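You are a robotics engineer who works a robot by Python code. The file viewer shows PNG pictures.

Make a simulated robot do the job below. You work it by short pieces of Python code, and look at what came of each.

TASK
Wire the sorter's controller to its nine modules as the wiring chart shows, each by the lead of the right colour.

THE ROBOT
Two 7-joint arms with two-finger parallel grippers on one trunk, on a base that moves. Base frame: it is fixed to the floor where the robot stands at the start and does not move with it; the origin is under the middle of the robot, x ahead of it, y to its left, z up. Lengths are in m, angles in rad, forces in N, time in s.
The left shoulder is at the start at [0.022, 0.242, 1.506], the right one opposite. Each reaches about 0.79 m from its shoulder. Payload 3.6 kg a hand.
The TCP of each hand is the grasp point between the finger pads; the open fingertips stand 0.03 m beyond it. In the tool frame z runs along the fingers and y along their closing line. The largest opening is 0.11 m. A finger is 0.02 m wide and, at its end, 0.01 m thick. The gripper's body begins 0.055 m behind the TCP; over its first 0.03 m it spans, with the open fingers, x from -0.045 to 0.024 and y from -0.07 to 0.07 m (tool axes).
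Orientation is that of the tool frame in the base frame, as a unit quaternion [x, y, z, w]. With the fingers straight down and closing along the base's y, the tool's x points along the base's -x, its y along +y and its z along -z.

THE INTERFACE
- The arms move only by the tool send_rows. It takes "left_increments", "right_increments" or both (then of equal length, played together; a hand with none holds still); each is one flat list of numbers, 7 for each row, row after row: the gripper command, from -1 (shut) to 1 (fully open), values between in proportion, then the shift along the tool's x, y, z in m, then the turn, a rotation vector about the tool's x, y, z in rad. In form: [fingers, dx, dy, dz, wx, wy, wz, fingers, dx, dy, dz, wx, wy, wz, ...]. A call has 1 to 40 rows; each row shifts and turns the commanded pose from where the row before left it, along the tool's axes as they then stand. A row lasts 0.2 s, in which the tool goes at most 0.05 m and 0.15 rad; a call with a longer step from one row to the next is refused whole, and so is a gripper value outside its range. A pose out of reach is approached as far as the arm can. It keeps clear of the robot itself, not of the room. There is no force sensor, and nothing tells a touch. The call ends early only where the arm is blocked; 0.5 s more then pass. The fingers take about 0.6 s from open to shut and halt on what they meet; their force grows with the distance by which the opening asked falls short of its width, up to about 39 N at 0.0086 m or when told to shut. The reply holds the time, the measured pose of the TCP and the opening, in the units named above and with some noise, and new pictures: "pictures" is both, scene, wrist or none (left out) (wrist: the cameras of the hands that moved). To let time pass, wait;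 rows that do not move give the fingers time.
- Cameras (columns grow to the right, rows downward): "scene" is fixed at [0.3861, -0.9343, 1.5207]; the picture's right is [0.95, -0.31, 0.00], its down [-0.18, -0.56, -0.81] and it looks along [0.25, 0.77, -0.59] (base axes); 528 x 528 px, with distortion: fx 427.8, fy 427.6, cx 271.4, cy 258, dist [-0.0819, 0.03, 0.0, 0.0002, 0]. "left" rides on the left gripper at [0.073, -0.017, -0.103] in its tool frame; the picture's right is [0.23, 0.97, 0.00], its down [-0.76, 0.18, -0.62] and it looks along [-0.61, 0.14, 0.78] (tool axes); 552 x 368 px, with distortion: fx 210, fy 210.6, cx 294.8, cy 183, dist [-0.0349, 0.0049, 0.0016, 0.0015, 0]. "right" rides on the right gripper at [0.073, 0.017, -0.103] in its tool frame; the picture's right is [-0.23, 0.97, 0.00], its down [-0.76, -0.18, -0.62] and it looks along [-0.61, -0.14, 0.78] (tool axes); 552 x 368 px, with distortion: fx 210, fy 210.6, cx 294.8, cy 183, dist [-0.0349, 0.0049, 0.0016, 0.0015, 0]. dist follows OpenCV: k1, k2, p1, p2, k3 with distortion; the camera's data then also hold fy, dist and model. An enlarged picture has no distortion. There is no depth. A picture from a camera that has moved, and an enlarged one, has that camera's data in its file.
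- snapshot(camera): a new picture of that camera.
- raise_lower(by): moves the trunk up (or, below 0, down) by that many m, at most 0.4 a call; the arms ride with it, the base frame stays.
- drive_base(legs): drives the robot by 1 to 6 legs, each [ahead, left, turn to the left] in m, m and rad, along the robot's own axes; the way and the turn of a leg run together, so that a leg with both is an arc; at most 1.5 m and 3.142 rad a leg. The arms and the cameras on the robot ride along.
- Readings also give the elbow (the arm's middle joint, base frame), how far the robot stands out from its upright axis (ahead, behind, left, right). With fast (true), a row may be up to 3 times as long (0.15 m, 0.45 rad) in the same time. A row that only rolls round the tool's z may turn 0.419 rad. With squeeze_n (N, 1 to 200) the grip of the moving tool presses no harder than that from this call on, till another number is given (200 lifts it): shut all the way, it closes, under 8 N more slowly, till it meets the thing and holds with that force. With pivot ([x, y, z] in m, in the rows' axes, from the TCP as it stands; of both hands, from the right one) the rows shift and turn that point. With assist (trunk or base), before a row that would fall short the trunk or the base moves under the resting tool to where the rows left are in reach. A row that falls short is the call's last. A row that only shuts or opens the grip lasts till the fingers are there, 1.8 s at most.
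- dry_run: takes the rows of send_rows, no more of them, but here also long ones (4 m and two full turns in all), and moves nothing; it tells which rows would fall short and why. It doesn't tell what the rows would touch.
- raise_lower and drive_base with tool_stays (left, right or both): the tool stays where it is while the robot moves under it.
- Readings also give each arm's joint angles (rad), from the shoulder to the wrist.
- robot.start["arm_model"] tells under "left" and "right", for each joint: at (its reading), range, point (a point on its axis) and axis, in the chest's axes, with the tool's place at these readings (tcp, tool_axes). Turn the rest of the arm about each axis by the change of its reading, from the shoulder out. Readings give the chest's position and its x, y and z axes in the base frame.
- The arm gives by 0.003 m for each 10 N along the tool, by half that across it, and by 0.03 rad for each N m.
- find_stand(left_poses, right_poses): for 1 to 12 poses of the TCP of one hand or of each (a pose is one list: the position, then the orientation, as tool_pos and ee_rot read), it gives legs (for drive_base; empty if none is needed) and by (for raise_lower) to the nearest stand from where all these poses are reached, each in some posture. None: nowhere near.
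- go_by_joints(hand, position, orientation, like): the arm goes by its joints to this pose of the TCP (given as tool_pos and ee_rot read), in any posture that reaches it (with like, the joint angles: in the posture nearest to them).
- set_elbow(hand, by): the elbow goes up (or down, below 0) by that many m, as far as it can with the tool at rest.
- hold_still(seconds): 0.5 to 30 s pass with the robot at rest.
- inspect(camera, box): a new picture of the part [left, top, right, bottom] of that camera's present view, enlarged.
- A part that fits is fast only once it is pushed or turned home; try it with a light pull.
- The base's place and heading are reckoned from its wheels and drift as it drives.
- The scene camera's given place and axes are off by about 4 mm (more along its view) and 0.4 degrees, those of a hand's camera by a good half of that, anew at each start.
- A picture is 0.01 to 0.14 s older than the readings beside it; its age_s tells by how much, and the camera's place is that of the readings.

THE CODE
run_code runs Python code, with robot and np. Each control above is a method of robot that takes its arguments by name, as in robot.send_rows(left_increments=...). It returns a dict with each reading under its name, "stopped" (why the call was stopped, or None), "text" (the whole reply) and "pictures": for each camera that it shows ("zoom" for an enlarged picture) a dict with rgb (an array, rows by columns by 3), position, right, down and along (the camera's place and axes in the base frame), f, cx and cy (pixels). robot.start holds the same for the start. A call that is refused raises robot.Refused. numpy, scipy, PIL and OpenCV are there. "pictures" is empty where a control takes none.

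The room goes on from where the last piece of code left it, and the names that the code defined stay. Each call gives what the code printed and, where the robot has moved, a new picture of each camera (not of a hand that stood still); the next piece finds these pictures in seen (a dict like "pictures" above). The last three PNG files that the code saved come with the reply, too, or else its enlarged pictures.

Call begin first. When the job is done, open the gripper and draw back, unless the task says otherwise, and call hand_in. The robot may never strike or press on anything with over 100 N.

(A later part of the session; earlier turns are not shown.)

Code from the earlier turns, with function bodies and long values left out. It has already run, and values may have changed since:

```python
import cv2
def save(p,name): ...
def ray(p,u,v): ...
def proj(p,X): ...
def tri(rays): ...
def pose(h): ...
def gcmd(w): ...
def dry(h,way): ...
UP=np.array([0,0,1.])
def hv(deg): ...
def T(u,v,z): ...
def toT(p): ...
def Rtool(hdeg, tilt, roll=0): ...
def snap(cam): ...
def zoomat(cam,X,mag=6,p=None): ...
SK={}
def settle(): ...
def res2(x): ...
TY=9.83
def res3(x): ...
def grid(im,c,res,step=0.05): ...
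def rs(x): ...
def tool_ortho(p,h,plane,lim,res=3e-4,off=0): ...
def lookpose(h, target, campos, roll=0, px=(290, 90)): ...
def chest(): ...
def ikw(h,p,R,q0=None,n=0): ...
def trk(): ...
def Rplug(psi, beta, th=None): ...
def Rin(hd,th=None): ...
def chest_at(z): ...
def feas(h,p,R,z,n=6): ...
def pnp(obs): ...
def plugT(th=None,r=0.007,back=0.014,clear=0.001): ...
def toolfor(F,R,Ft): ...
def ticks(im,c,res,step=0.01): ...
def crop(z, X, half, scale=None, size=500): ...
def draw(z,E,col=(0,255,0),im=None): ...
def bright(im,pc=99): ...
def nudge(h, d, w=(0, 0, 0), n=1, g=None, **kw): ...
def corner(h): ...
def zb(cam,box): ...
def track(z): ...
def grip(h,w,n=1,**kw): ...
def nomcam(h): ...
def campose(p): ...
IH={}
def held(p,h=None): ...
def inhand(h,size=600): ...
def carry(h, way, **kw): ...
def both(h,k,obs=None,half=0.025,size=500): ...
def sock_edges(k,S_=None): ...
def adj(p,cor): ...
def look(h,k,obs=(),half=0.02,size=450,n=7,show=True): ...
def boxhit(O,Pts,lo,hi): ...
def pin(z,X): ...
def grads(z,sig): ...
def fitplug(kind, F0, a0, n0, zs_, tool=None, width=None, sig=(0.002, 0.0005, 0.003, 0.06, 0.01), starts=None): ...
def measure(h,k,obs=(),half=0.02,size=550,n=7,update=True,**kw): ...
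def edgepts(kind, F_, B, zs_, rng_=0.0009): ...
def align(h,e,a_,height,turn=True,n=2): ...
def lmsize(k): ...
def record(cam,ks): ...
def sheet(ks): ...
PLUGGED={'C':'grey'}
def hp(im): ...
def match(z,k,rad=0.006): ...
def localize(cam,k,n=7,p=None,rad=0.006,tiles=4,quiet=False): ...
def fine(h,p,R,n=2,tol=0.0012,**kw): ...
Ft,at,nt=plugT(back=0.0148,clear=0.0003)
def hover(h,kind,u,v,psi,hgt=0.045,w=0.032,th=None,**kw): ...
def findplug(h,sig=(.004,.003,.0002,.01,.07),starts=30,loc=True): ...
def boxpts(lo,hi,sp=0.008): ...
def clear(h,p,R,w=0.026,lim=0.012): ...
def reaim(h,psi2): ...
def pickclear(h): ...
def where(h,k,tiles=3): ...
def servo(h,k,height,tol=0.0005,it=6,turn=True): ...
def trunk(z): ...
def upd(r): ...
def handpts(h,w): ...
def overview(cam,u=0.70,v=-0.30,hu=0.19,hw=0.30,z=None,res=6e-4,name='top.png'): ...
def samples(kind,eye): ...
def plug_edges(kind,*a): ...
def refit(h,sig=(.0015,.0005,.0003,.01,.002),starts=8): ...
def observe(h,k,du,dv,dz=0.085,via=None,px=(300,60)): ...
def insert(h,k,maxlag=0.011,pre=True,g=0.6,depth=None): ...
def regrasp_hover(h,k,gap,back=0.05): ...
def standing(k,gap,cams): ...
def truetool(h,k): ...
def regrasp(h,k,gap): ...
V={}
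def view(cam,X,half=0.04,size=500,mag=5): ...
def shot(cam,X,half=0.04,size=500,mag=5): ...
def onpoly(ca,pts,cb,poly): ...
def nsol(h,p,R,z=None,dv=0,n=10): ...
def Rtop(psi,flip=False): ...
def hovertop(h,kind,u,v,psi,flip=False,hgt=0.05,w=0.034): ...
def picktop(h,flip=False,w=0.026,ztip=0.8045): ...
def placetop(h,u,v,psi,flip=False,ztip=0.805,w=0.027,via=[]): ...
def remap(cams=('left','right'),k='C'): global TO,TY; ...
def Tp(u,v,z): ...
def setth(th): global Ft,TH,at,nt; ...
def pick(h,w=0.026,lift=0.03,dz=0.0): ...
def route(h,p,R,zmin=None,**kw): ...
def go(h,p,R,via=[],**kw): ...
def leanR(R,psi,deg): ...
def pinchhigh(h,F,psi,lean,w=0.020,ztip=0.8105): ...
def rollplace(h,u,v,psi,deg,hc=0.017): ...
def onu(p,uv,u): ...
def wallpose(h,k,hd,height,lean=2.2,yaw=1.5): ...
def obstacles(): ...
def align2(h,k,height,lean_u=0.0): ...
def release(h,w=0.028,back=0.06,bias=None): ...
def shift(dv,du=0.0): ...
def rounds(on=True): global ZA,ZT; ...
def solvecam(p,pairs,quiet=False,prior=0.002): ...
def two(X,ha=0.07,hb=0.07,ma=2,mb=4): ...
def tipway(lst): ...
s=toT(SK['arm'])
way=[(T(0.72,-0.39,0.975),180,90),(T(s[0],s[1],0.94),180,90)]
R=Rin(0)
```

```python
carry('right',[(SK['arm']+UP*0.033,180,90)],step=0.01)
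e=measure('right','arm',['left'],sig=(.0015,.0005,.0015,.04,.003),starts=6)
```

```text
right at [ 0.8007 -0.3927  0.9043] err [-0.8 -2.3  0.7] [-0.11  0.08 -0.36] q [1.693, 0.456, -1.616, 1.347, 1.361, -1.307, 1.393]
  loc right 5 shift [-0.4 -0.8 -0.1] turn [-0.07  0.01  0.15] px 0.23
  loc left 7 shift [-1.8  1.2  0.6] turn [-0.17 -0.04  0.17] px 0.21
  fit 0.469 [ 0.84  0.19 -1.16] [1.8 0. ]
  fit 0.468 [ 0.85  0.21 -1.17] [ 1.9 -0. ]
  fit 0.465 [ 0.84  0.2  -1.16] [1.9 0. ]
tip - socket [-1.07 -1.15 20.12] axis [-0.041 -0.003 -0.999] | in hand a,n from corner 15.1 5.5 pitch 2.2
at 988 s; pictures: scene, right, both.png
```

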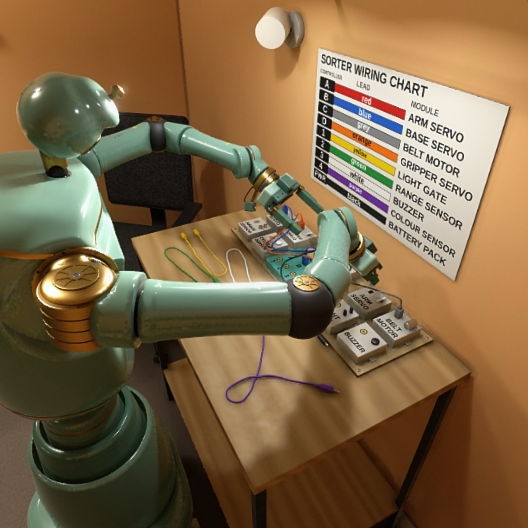

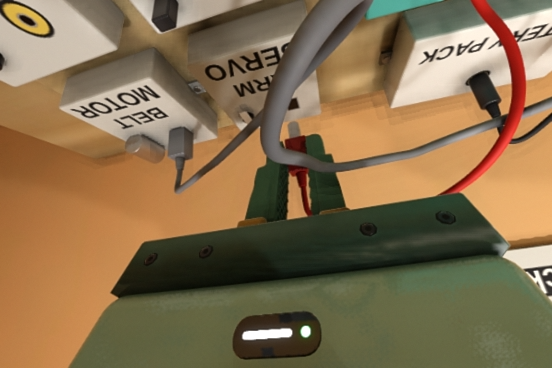

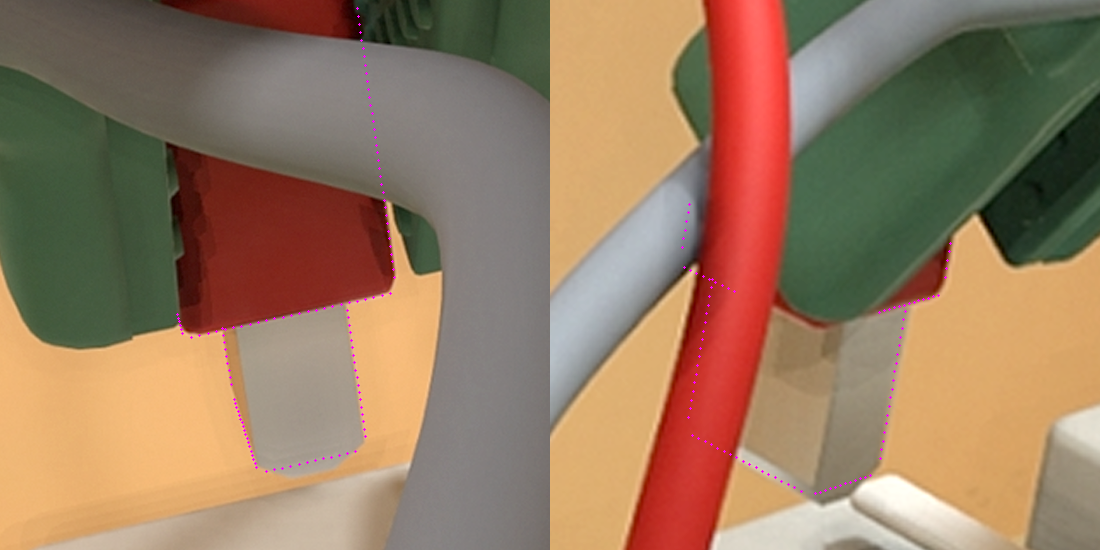

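```python
_=observe('left','arm',-0.20,0.22,0.19)
e=measure('right','arm',['left'],sig=(.0015,.0005,.0015,.04,.003),starts=6)
```

```text
left at [ 0.7189 -0.256   1.0186] err [ 4.3  0.8 -1.7] [-0.29  0.35  0.01] q [1.918, 0.48, -1.689, 1.681, 1.487, -0.771, 0.766]
  loc right 4 shift [-0.4 -0.8 -0.1] turn [-0.07 -0.01  0.15] px 0.25
  loc left 8 shift [-1.1  1.   0.7] turn [-0.13  0.01  0.16] px 0.37
  fit 0.540 [-0.32  0.03 -0.04] [-1.2  0. ]
  fit 0.538 [-0.08  0.04 -0.16] [0.2 0. ]
  fit 0.538 [-0.07  0.04 -0.17] [0.2 0. ]
tip - socket [-0.75 -1.26 20.56] axis [-0.019 -0.003 -1.   ] | in hand a,n from corner 14.8 5.4 pitch 1.0
at 990 s; pictures: scene, left, both.png
```

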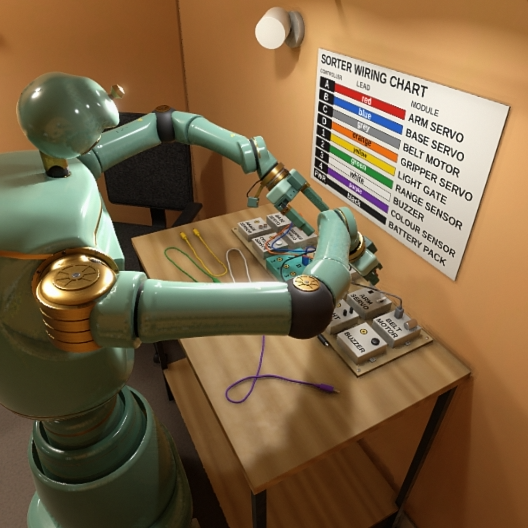

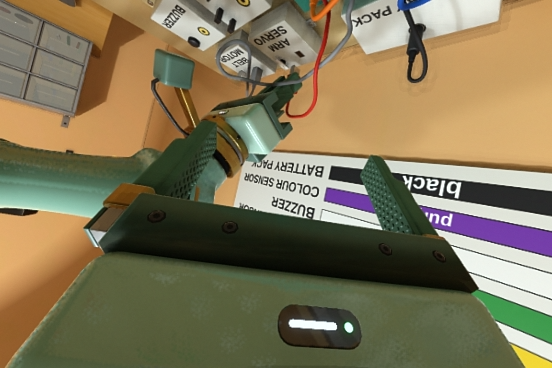

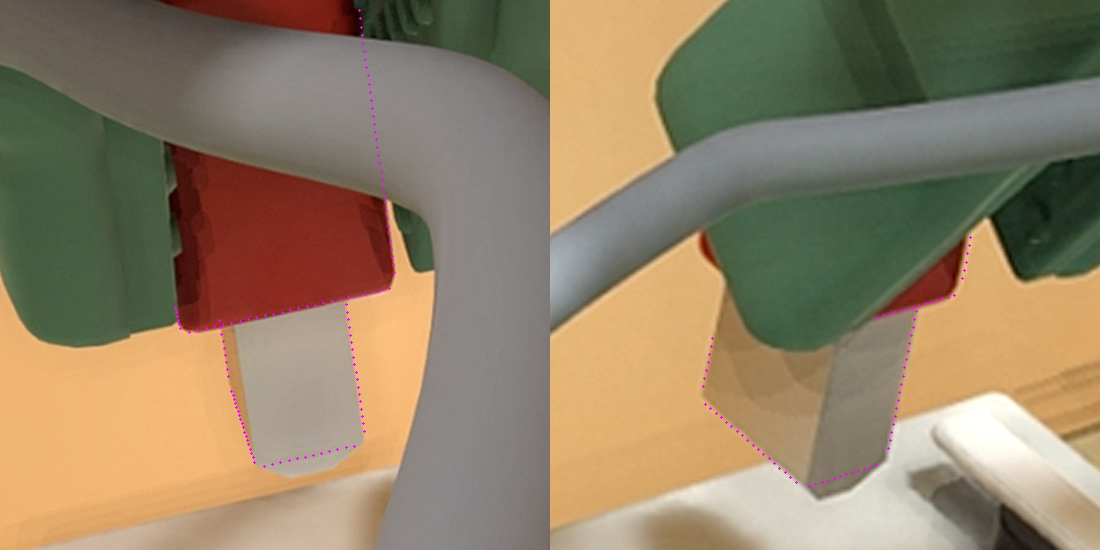

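```python
ok=insert('right','arm');print(ok)
_=look('right','arm',['left'])
```

```text
[('pre', [-0.9, 0.3, 8.0], [-0.004, -0.003]), (0.0, [-0.4, 1.2, 4.8]), (0.0, [0.6, 1.0, 3.7]), (0.0, [0.5, 0.2, 1.8]), (0.4, [-0.1, 0.6, -0.9]), (1.3, [0.1, -0.1, -3.0]), (2.0, [0.2, -0.0, -6.2]), (4.4, [0.3, -0.0, -7.8]), (4.2, [-0.0, -0.0, -12.0]), (5.8, [0.0, 0.0, -12.7]), (7.8, [0.1, 0.0, -12.6])]
lag 7.8 deepest -12.64 under a light pull [ -0.08   0.01 -12.64]
True
  loc right 4 shift [0.1 1.  0.7] turn [-0.09 -0.03  0.04] px 0.44
tip - socket [ -0.03  -0.03 -12.7 ] axis [ 0.002  0.005 -1.   ] n [-1.     0.    -0.002]
  loc left 5 shift [-1.2  1.   0.6] turn [-0.12 -0.01  0.15] px 0.26
at 1005 s; pictures: scene, right, both.png
```

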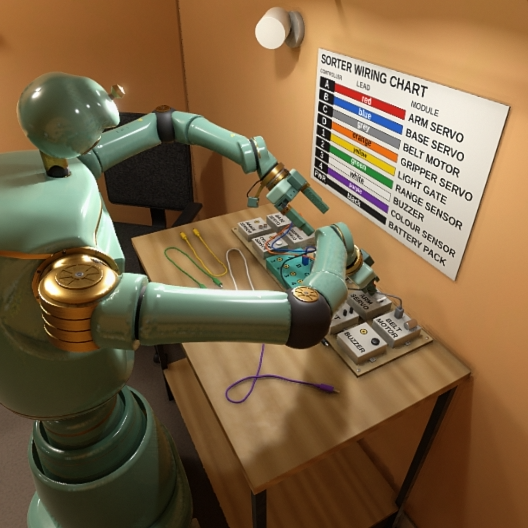

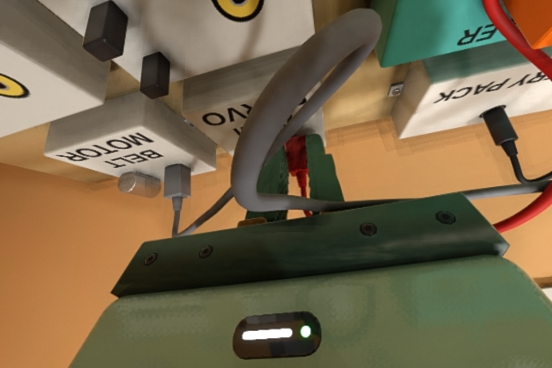

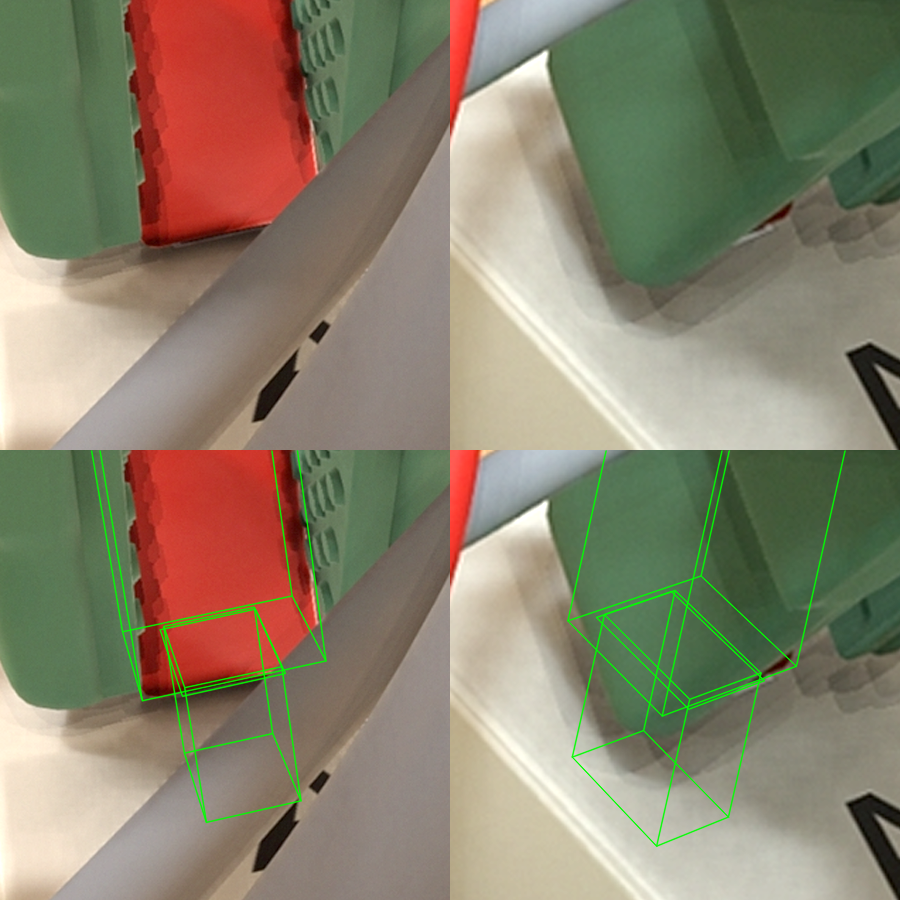

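```python
release('right',0.024,back=0.09);PLUGGED['arm']='red'
a=shot('right',SK['arm']+UP*0.03,0.10,600,1.5);b=shot('left',SK['arm']+T(-0.06,0,0.04),0.13,600,2);save(np.hstack([a,b]),'both.png')
```

```text
at 1011 s; pictures: scene, right, both.png
```

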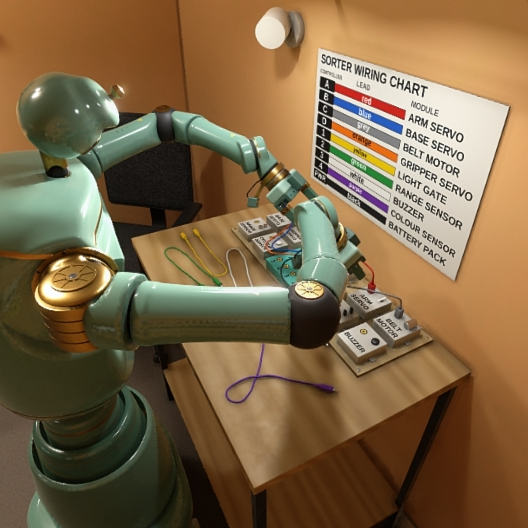

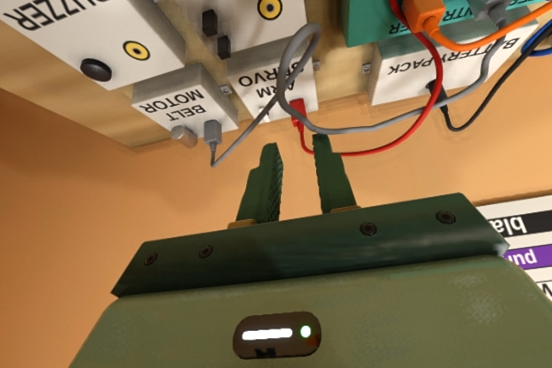

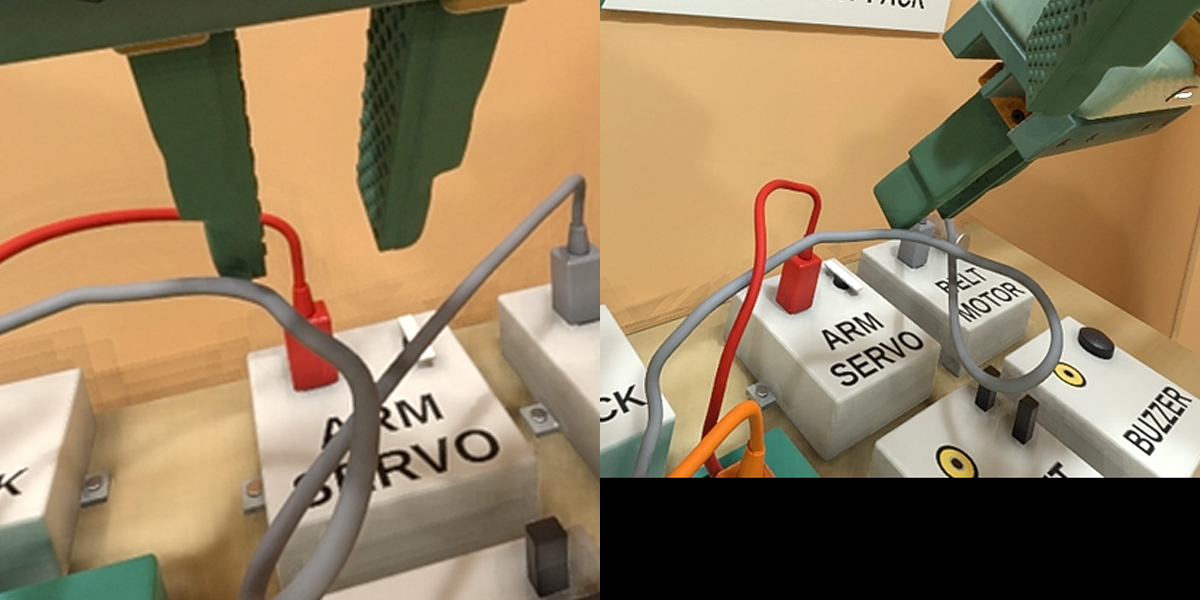

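```python
nudge('right',T(-0.07,0,0.06),n=4);settle()
go('left',T(0.56,-0.08,1.04),Rtool(-60,35));settle()
trunk(1.18)
route('right',T(0.57,-0.33,1.02),Rtool(20,15),g=1)
overview('right',u=0.60,v=-0.33,hu=0.17,hw=0.22,z=0.807,res=0.0005,name='top.png')
```

```text
left at [ 0.5575 -0.0796  1.0427] err [-2.5 -0.1  2.7] [ 0.04 -0.29  0.5 ] q [2.211, 1.105, -1.744, 2.279, 2.066, -1.176, 0.496]
chest [ 0.1617 -0.2324  1.1801]
right at [ 0.5715 -0.3319  1.0191] err [ 1.8 -1.7 -0.9] [ 0.19 -0.41 -0.25] q [1.878, 0.581, -1.658, 2.014, 1.946, -1.656, 1.585]
at 1020 s; pictures: scene, right, left, top.png
```

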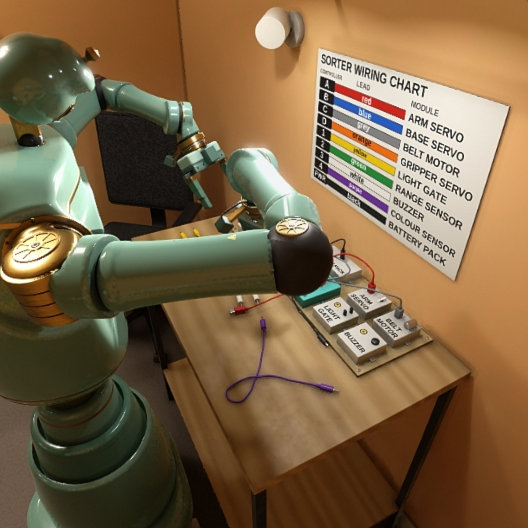

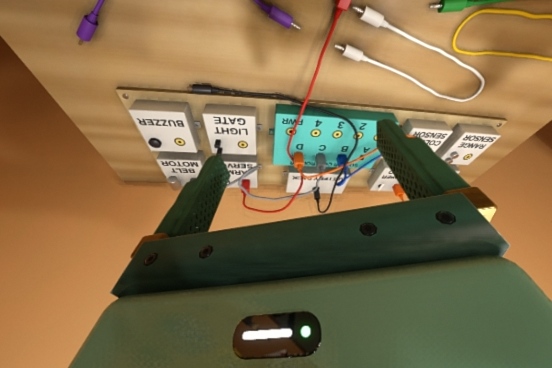

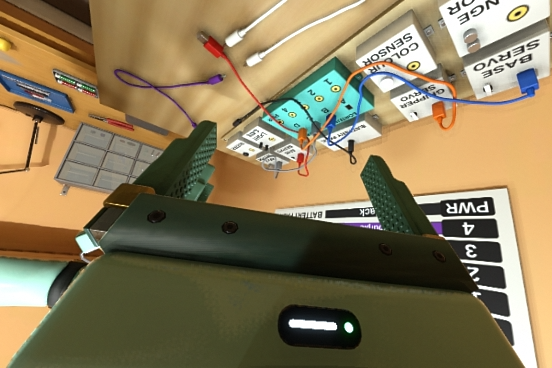

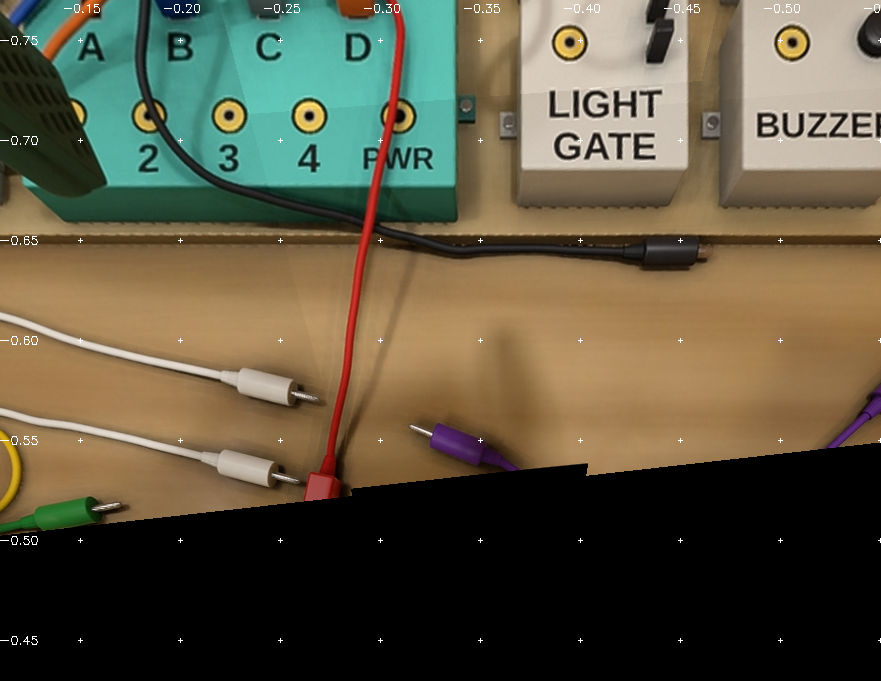

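```python
route('right',T(0.53,-0.29,0.94),Rtool(10,0),g=gcmd(0.05))
X=T(0.52,-0.268,0.808)
a=shot('right',X,0.045,600,2.5);b=shot('left',X,0.045,600,6);save(np.hstack([a,b]),'both.png')
overview('right',u=0.52,v=-0.27,hu=0.07,hw=0.09,z=0.808,res=0.0002,name='top.png')
```

```text
right at [ 0.5292 -0.2891  0.9411] err [-0.9  0.8  1.1] [-0.02  0.11  0.32] q [1.796, 0.368, -1.792, 1.881, 2.063, -1.632, 1.792]
at 1023 s; pictures: scene, right, both.png, top.png
```

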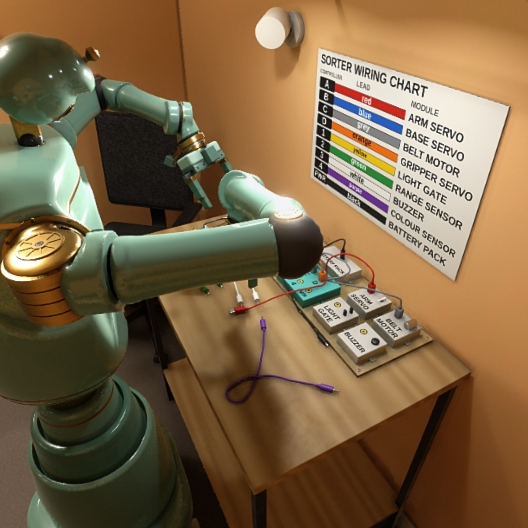

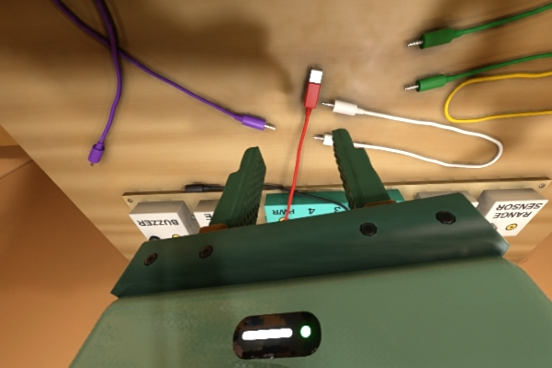

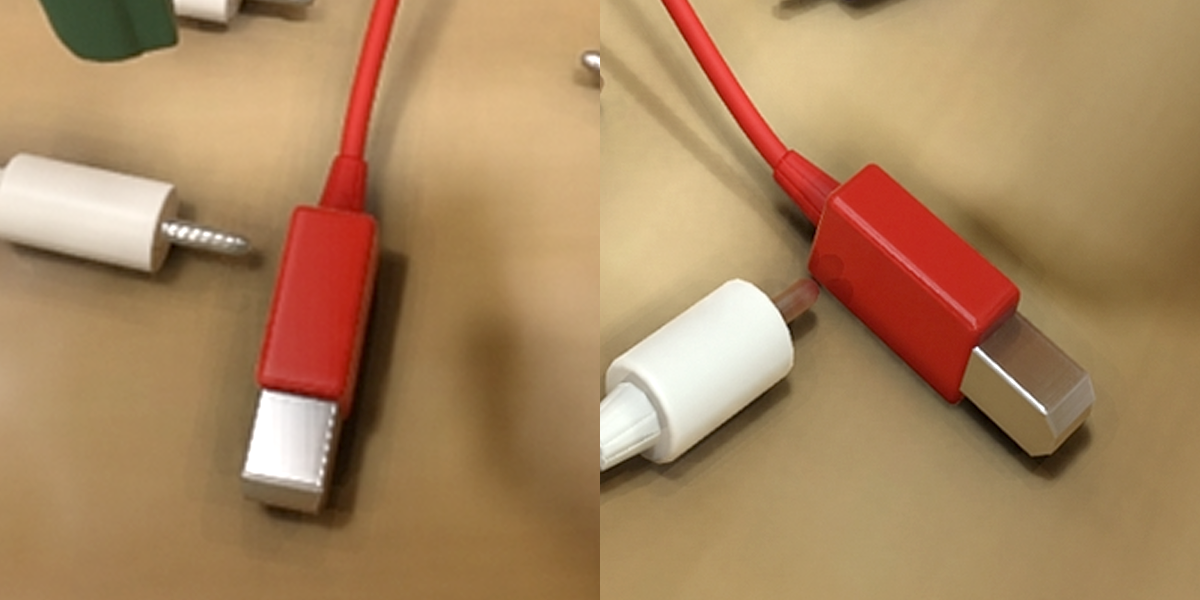

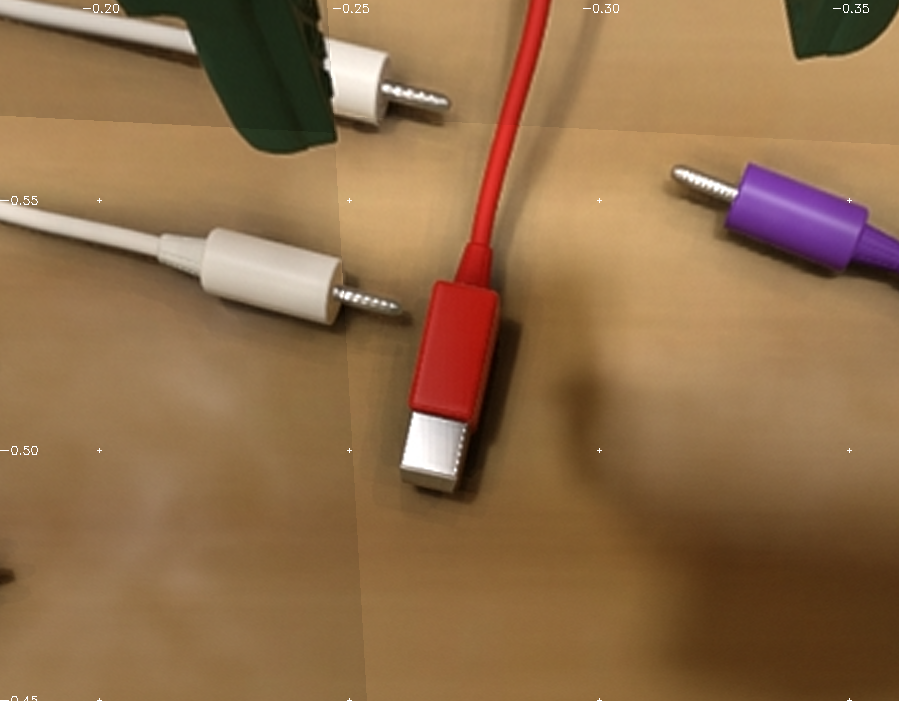

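```python
X=SK['A']+UP*0.02
p_,R_=lookpose('right',X,X+T(-0.22,-0.10,0.20),roll=180,px=(300,70))
print(toT(p_),clear('right',p_,R_,0.11,0.03))
go('left',T(0.56,0.05,1.04),Rtool(-60,35));settle()
_=route('right',p_,R_,g=1)
a=shot('right',X,0.11,700,2);b=shot('left',X,0.11,700,2.5);save(np.hstack([a,b]),'both.png')
```

```text
[ 0.6354 -0.2384  1.025 ] []
left at [0.5597 0.05   1.0415] err [-0.3 -0.1  1.5] [ 0.19 -0.04 -0.01] q [1.974, 1.421, -1.77, 2.119, 2.173, -1.196, -0.063]
right at [ 0.6349 -0.2372  1.0262] err [-0.7  1.1  1.2] [-0.43  0.1  -0.37] q [1.765, 0.393, -1.627, 1.908, 1.368, -1.426, 1.606]
at 1029 s; pictures: scene, right, left, both.png
```

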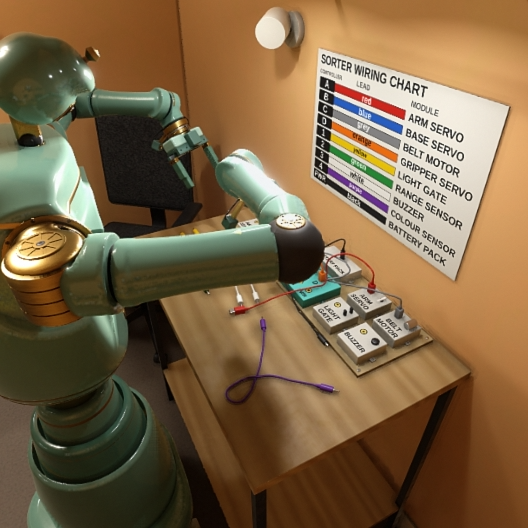

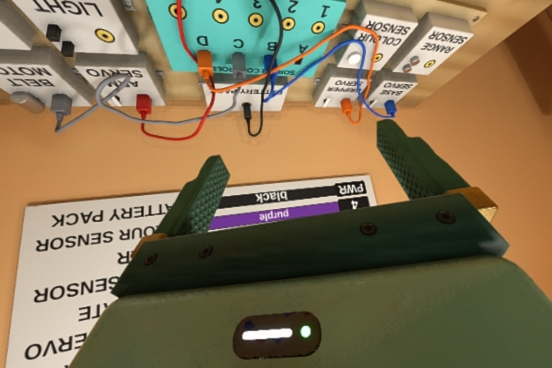

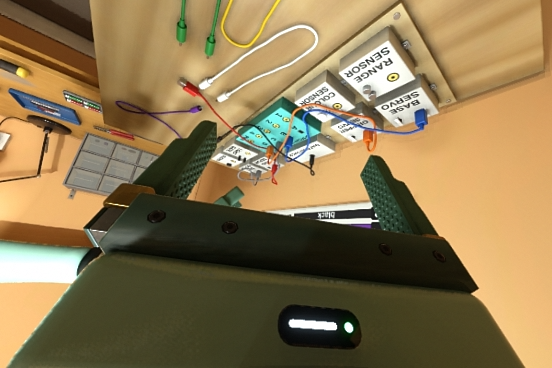

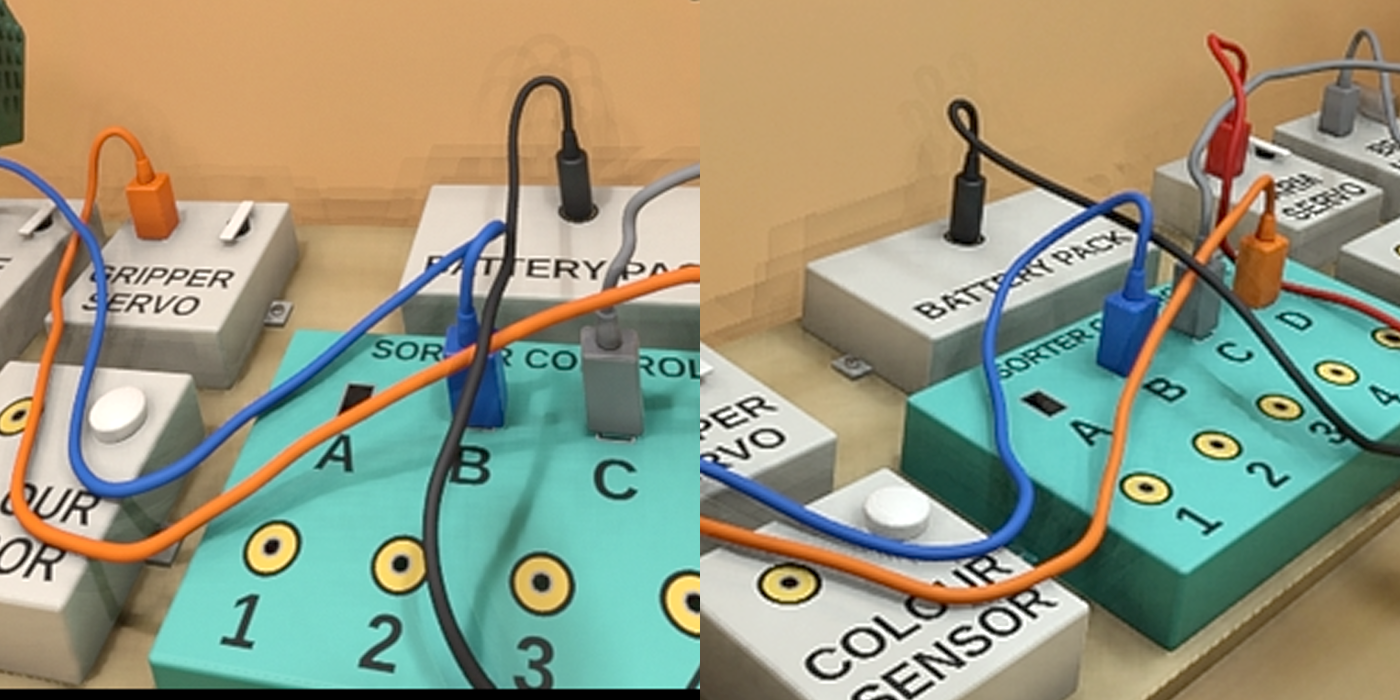

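```python
print('blue')
Pb=onpoly(V['right'],[(500,228),(450,257),(400,298),(330,355),(260,410),(190,462),(125,492),(82,465),(80,400),(98,320),(85,240),(40,185)],V['left'],[(445,215),(430,197),(390,213),(340,245),(303,285),(288,335),(295,400),(312,455),(328,495),(305,540),(250,553),(180,542),(100,510),(0,465)])
print('orange')
Po=onpoly(V['right'],[(680,277),(580,308),(500,345),(420,385),(340,425),(260,475),(190,525),(130,553),(60,542),(20,505),(22,440),(50,350),(62,270)],V['left'],[(572,185),(565,180),(520,232),(480,290),(445,350),(422,410),(412,470),(395,535),(350,575),(260,597),(180,580),(100,548),(0,522)])
```

```text
blue
(500, 228) [ 0.751 -0.225  0.892] 0.0002
(450, 257) [ 0.775 -0.202  0.864] 0.0001
(400, 298) [ 0.77  -0.183  0.851] 0.0001
(330, 355) [ 0.749 -0.163  0.845] 0.0001
(260, 410) [ 0.727 -0.146  0.843] 0.0
(190, 462) [ 0.706 -0.132  0.843] 0.0001
(125, 492) [ 0.698 -0.113  0.838] 0.0
(82, 465) [ 0.688 -0.11   0.858] 0.0
(80, 400) [ 0.695 -0.109  0.873] 0.0
(98, 320) [ 0.757 -0.069  0.846] 0.0
(85, 240) [ 0.682 -0.135  0.936] 0.0
(40, 185) [ 0.681 -0.125  0.947] 0.0039
orange
(680, 277) [ 0.73  -0.276  0.894] 0.0
(580, 308) [ 0.726 -0.249  0.887] 0.0
(500, 345) [ 0.722 -0.227  0.876] 0.0
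(420, 385) [ 0.717 -0.204  0.866] 0.0001
(340, 425) [ 0.798 -0.138  0.764] 0.0
(260, 475) [ 0.752 -0.125  0.788] 0.0
(190, 525) [ 0.686 -0.142  0.845] 0.0
(130, 553) [ 0.682 -0.124  0.837] 0.0
(60, 542) [ 0.669 -0.114  0.854] 0.0
(20, 505) [ 0.664 -0.111  0.872] 0.0
(22, 440) [ 0.666 -0.116  0.891] 0.0
(50, 350) [ 0.666 -0.131  0.918] 0.0
(62, 270) [ 0.659 -0.147  0.946] 0.0
at 1029 s; pictures: none, as the robot has not moved
```

```python
X=T(0.59,-0.285,0.815)
_=route('right',T(0.60,-0.295,0.95),Rtool(-10,0),g=gcmd(0.024))
p_,R_=lookpose('left',X,X+T(-0.08,0.30,0.13),roll=180,px=(300,60))
_=route('left',p_,R_,zmin=1.0,g=1)
a=shot('right',X,0.07,600,2);b=shot('left',X,0.08,600,3.5);save(np.hstack([a,b]),'both.png')
def colpts(c,col,n=400):
    im=c['rgb'].astype(float);r,g,b=im[...,0],im[...,1],im[...,2]
    m={'red':(r>2.2*g)&(r>2.2*b)&(r>60),'black':(im.max(2)<55)&(im.max(2)>3)&(abs(r-g)<12),'purple':(b>1.3*g)&(r>1.2*g)&(b>50)}[col]
    return cv2.distanceTransform(m.astype(np.uint8),cv2.DIST_L2,3)
def cable3d(cams,col,u=None,v=None,other=None,zs=np.arange(0.803,0.88,0.001)):
    # best point of the coloured cable in the plane u=const (or v=const)
    D=[colpts(c,col) for c in cams];O,Z=np.meshgrid(other,zs);O=O.ravel();Z=Z.ravel()
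    P=np.array([T(u,o,z) if u is not None else T(o,v,z) for o,z in zip(O,Z)]);s=np.ones(len(P))
    for c,d in zip(cams,D):
        uv=proj(c,P);ok=(uv>0).all(1)&(uv<d.shape[0]-1).all(1);uv=np.clip(uv,0,d.shape[0]-1).astype(int);s*=np.minimum(d[uv[:,1],uv[:,0]],12)*ok
    i=s.argmax();return toT(P[i]).round(4),round(float(s[i]),1)
for u in(0.56,0.58,0.60,0.62,0.64): print(cable3d([V['right'],V['left']],'red',u=u,other=np.arange(-0.32,-0.26,0.001)))
```

```text
right at [ 0.5979 -0.2933  0.949 ] err [-2.4  1.3 -1. ] [0.34 0.23 0.17] q [1.789, 0.323, -1.777, 1.593, 2.129, -1.649, 1.904]
left at [ 0.5561 -0.1038  0.9563] err [2.2 0.8 1.3] [-0.08  0.12 -0.15] q [1.464, 1.117, -1.691, 2.044, 2.276, -0.518, -0.827]
(array([ 0.56 , -0.282,  0.815]), 66.1)
(array([ 0.58 , -0.288,  0.824]), 55.3)
(array([ 0.6  , -0.292,  0.83 ]), 52.3)
(array([ 0.62 , -0.296,  0.836]), 45.8)
(array([ 0.64 , -0.302,  0.839]), 43.0)
at 1035 s; pictures: scene, right, left, both.png
```

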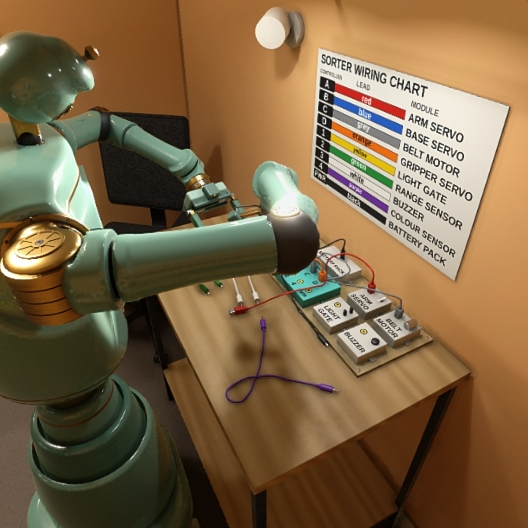

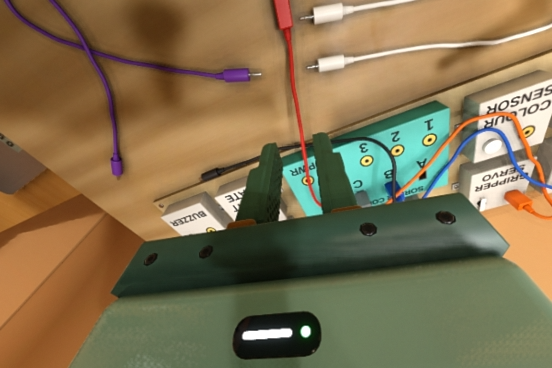

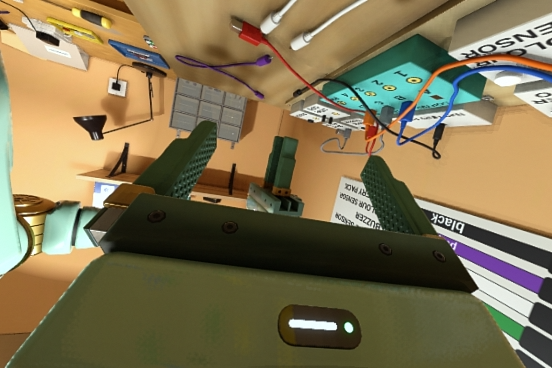

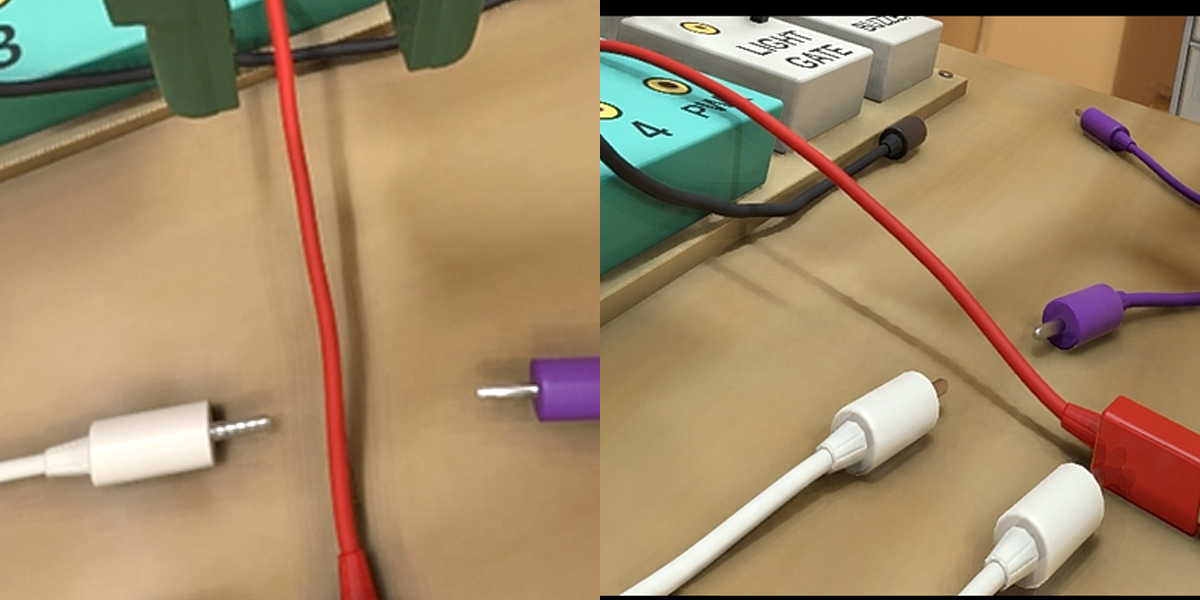

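```python
for hd in(-10,-25,-40):
    R=Rin(hd);p=toolfor(T(0.59,-0.285,0.865),R,Ft)
    print(hd,[np.round(q,1).tolist() for q in nsol('left',p,R,n=5)][:2],[np.round(q,1).tolist() for q in nsol('left',p-R[:,2]*0.05,R,n=5)][:1],clear('left',p,R,0.04,0.02))
go('left',T(0.54,-0.04,0.97),pose('left')[1]);settle()
R=Rtool(-12,0);C0=T(0.607,-0.2935,0.8255);p=C0+UP*0.03
print(clear('right',p,R,0.022,0.015))
go('right',p+UP*0.02,R,step=0.012);settle()
p0,R0=truetool('right',C0);d=p-p0;print((toT(d)*1000).round(1))
nudge('right',d,n=4);settle();print(grip('right',0.001,3))
two(T(0.58,-0.285,0.825),ha=0.06,hb=0.08)
```

```text
-10 [[1.1, 0.1, -1.4, 1.8, 1.1, -2.1, 2.0], [0.4, -0.3, -0.7, 1.8, 0.3, -2.1, 1.1]] [[1.2, 0.2, -1.4, 2.0, 1.3, -2.3, 2.2]] []
-25 [[0.8, 0.1, -1.0, 1.9, 0.9, -2.0, 1.4]] [[0.4, -0.3, -0.6, 2.1, 0.6, -2.3, 0.9]] []
-40 [[0.6, 0.1, -0.8, 1.9, 0.9, -1.9, 0.9], [0.4, -0.3, -0.5, 1.9, 0.6, -2.0, 0.5]] [[0.4, -0.2, -0.5, 2.1, 0.9, -2.3, 0.8]] []
left at [ 0.5372 -0.0402  0.9683] err [-2.7 -0.7 -1.7] [-0.05 -0.08  0.03] q [1.419, 1.316, -1.618, 2.068, 2.494, -0.679, -1.002]
[]
right at [ 0.6084 -0.2953  0.874 ] err [ 1.7 -1.5 -1.5] [ 0.11 -0.12  0.22] q [1.62, 0.288, -1.799, 1.48, 1.95, -1.555, 1.857]
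[ -1.5   0.8 -19.2]
0.0024
at 1042 s; pictures: scene, right, left, both.png
```

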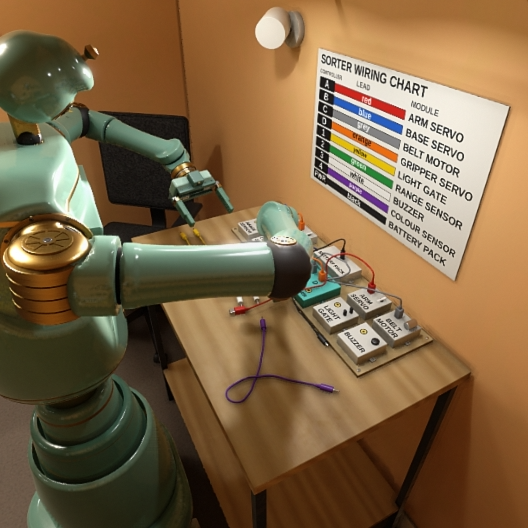

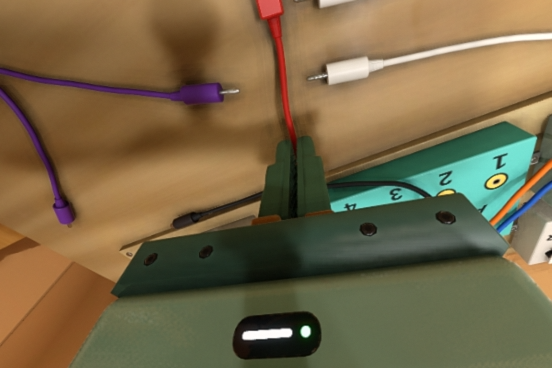

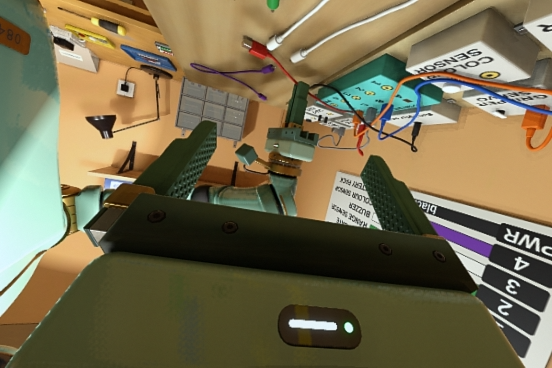

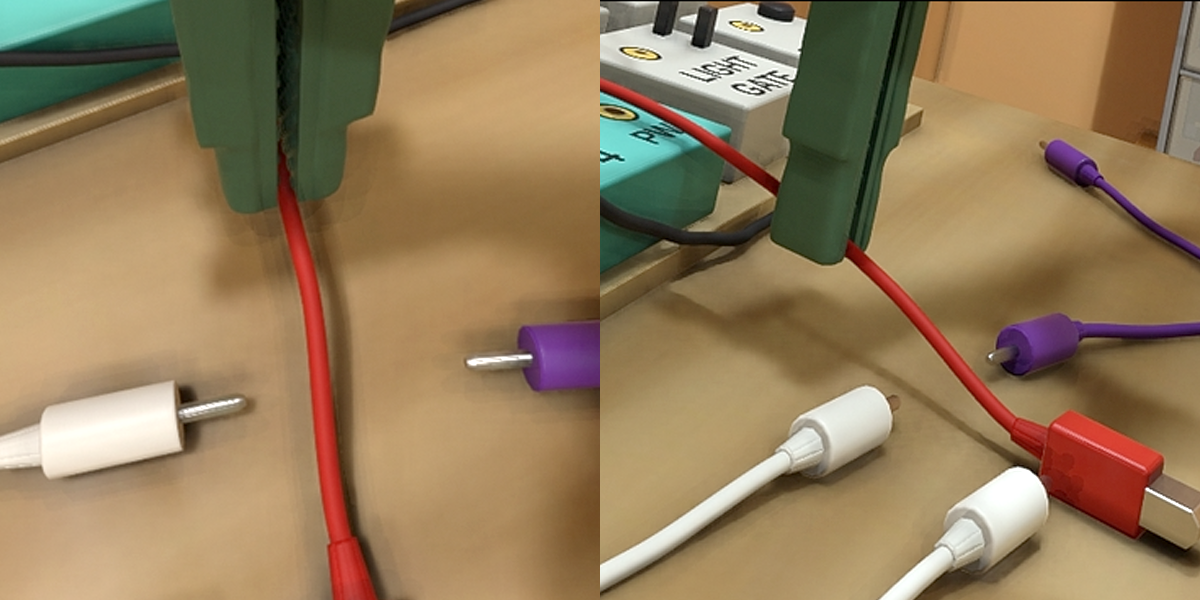

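```python
W=tipway([((0.603,-0.297,0.87),Rtool(-10,12)),((0.598,-0.297,0.92),Rtool(-5,30)),((0.598,-0.292,0.96),Rtool(10,44)),((0.602,-0.28,0.972),Rtool(35,46)),((0.606,-0.268,0.975),Rtool(55,46))])
print(dry('right',W)[:200]);print([clear('right',*w,0.004,0.02) for w in W])
go('right',*W[-1],via=W[:-1],step=0.01,ang=0.07);settle();settle()
a=shot('left',T(0.62,-0.29,0.91),0.12,700,2.5);b=shot('scene',T(0.64,-0.29,0.90),0.16,700,3);save(np.hstack([a,b]),'both.png')
```

```text
every row is in reach
[[], [], [], [], []]
right at [ 0.5958 -0.2837  0.9929] err [ 0.6 -0.3 -0.2] [-0.02  0.27 -0.11] q [1.93, 0.672, -2.005, 2.072, 1.173, -0.616, 0.925]
at 1049 s; pictures: scene, right, both.png
```

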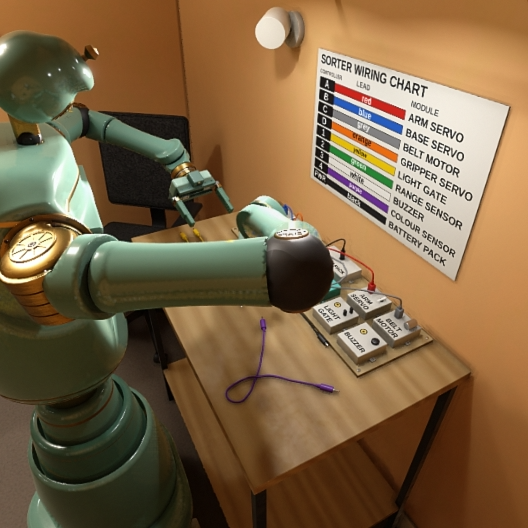

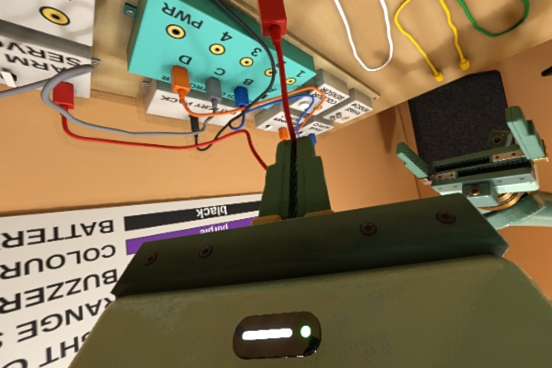

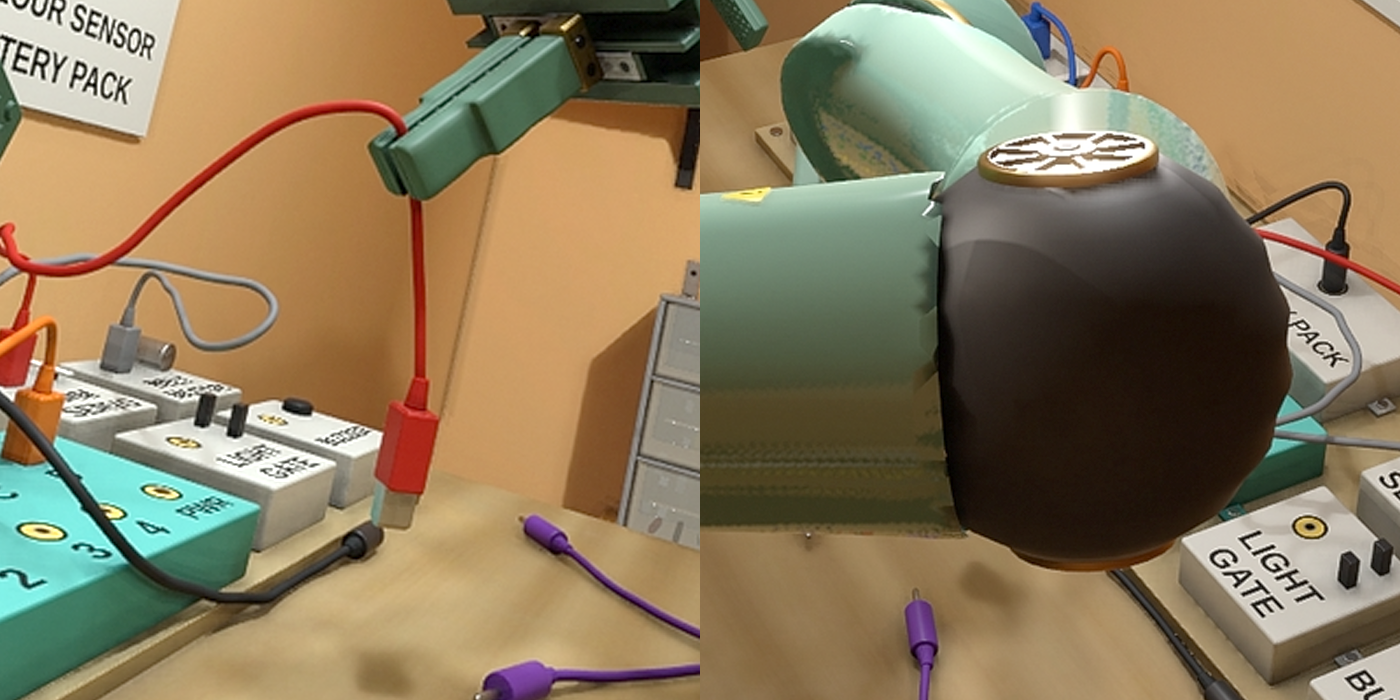

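```python
def upv(c):
    size=c['rgb'].shape[0]
    if c['down'][2]>0: c['rgb']=np.ascontiguousarray(c['rgb'][::-1,::-1]);c.update(right=-c['right'],down=-c['down'],cx=size-1-c['cx'],cy=size-1-c['cy'])
    return c
def lview(cam,X,half=0.035,k='4',size=550,mag=5): return upv(crop(adj(zoomat(cam,X,mag),localize(cam,k)),X,half,size=size))
X=T(0.602,-0.278,0.885)
Z1=[lview('left',X),lview('right',X+UP*0.012,mag=3.5)]
save(np.hstack([bright(z['rgb']) for z in Z1]),'both.png')
```

```text
  loc left 20 shift [-1.6  0.5 -0.8] turn [-0.13  0.09  0.11] px 0.35
  loc right 21 shift [-0.4  0.7  0.7] turn [ 0.01 -0.14 -0.07] px 0.22
at 1049 s; pictures: both.png
```

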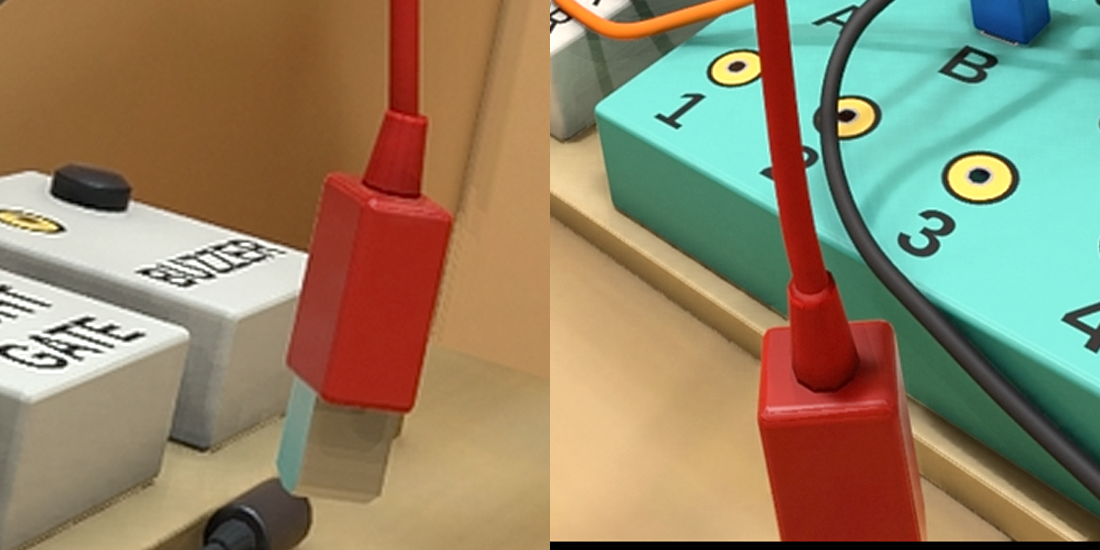

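```python
top,er=tri([ray(Z1[0],405,115),ray(Z1[1],262,288)]);print(toT(top),er)
import io,contextlib
def hangfit(kind,F0,zs_,heads,starts=3,a0=-UP):
    best=None
    for hd in heads:
        n0=hv(TY+hd+180);n0=n0-a0*(n0@a0);n0/=np.linalg.norm(n0);buf=io.StringIO()
        with contextlib.redirect_stdout(buf): F_,a_,n_,im=fitplug(kind,F0,a0,n0,zs_,sig=(.002,.002,.002,.05,.05),starts=starts)
        sc=float(buf.getvalue().split()[1]);print(hd,sc,toT(F_).round(4),toT(a_).round(3))
        if best is None or sc>best[0]: best=(sc,hd,F_,a_,n_,im)
    save(best[-1],'both.png');return best[1:5]
HD=hangfit('sq2',top-UP*0.036,Z1,[-65,-50,-35,-20,25,40,55,70])
```

```text
[ 0.5918 -0.2868  0.9072] [0.0002, 0.0002]
-65 0.438 [ 0.5916 -0.287   0.872 ] [-0.024 -0.011 -1.   ]
-50 0.373 [ 0.5907 -0.2881  0.8717] [-0.018  0.045 -0.999]
-35 0.315 [ 0.5916 -0.2846  0.8722] [-0.062  0.037 -0.997]
-20 0.38 [ 0.5919 -0.2859  0.8719] [-0.022 -0.016 -1.   ]
25 0.332 [ 0.5917 -0.2892  0.8723] [ 0.021 -0.009 -1.   ]
40 0.576 [ 0.5918 -0.2874  0.8722] [ 0.016  0.005 -1.   ]
55 0.367 [ 0.5911 -0.2864  0.8722] [ 0.018 -0.015 -1.   ]
70 0.303 [ 0.5923 -0.2868  0.8714] [-0.022 -0.002 -1.   ]
at 1049 s; pictures: both.png
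```

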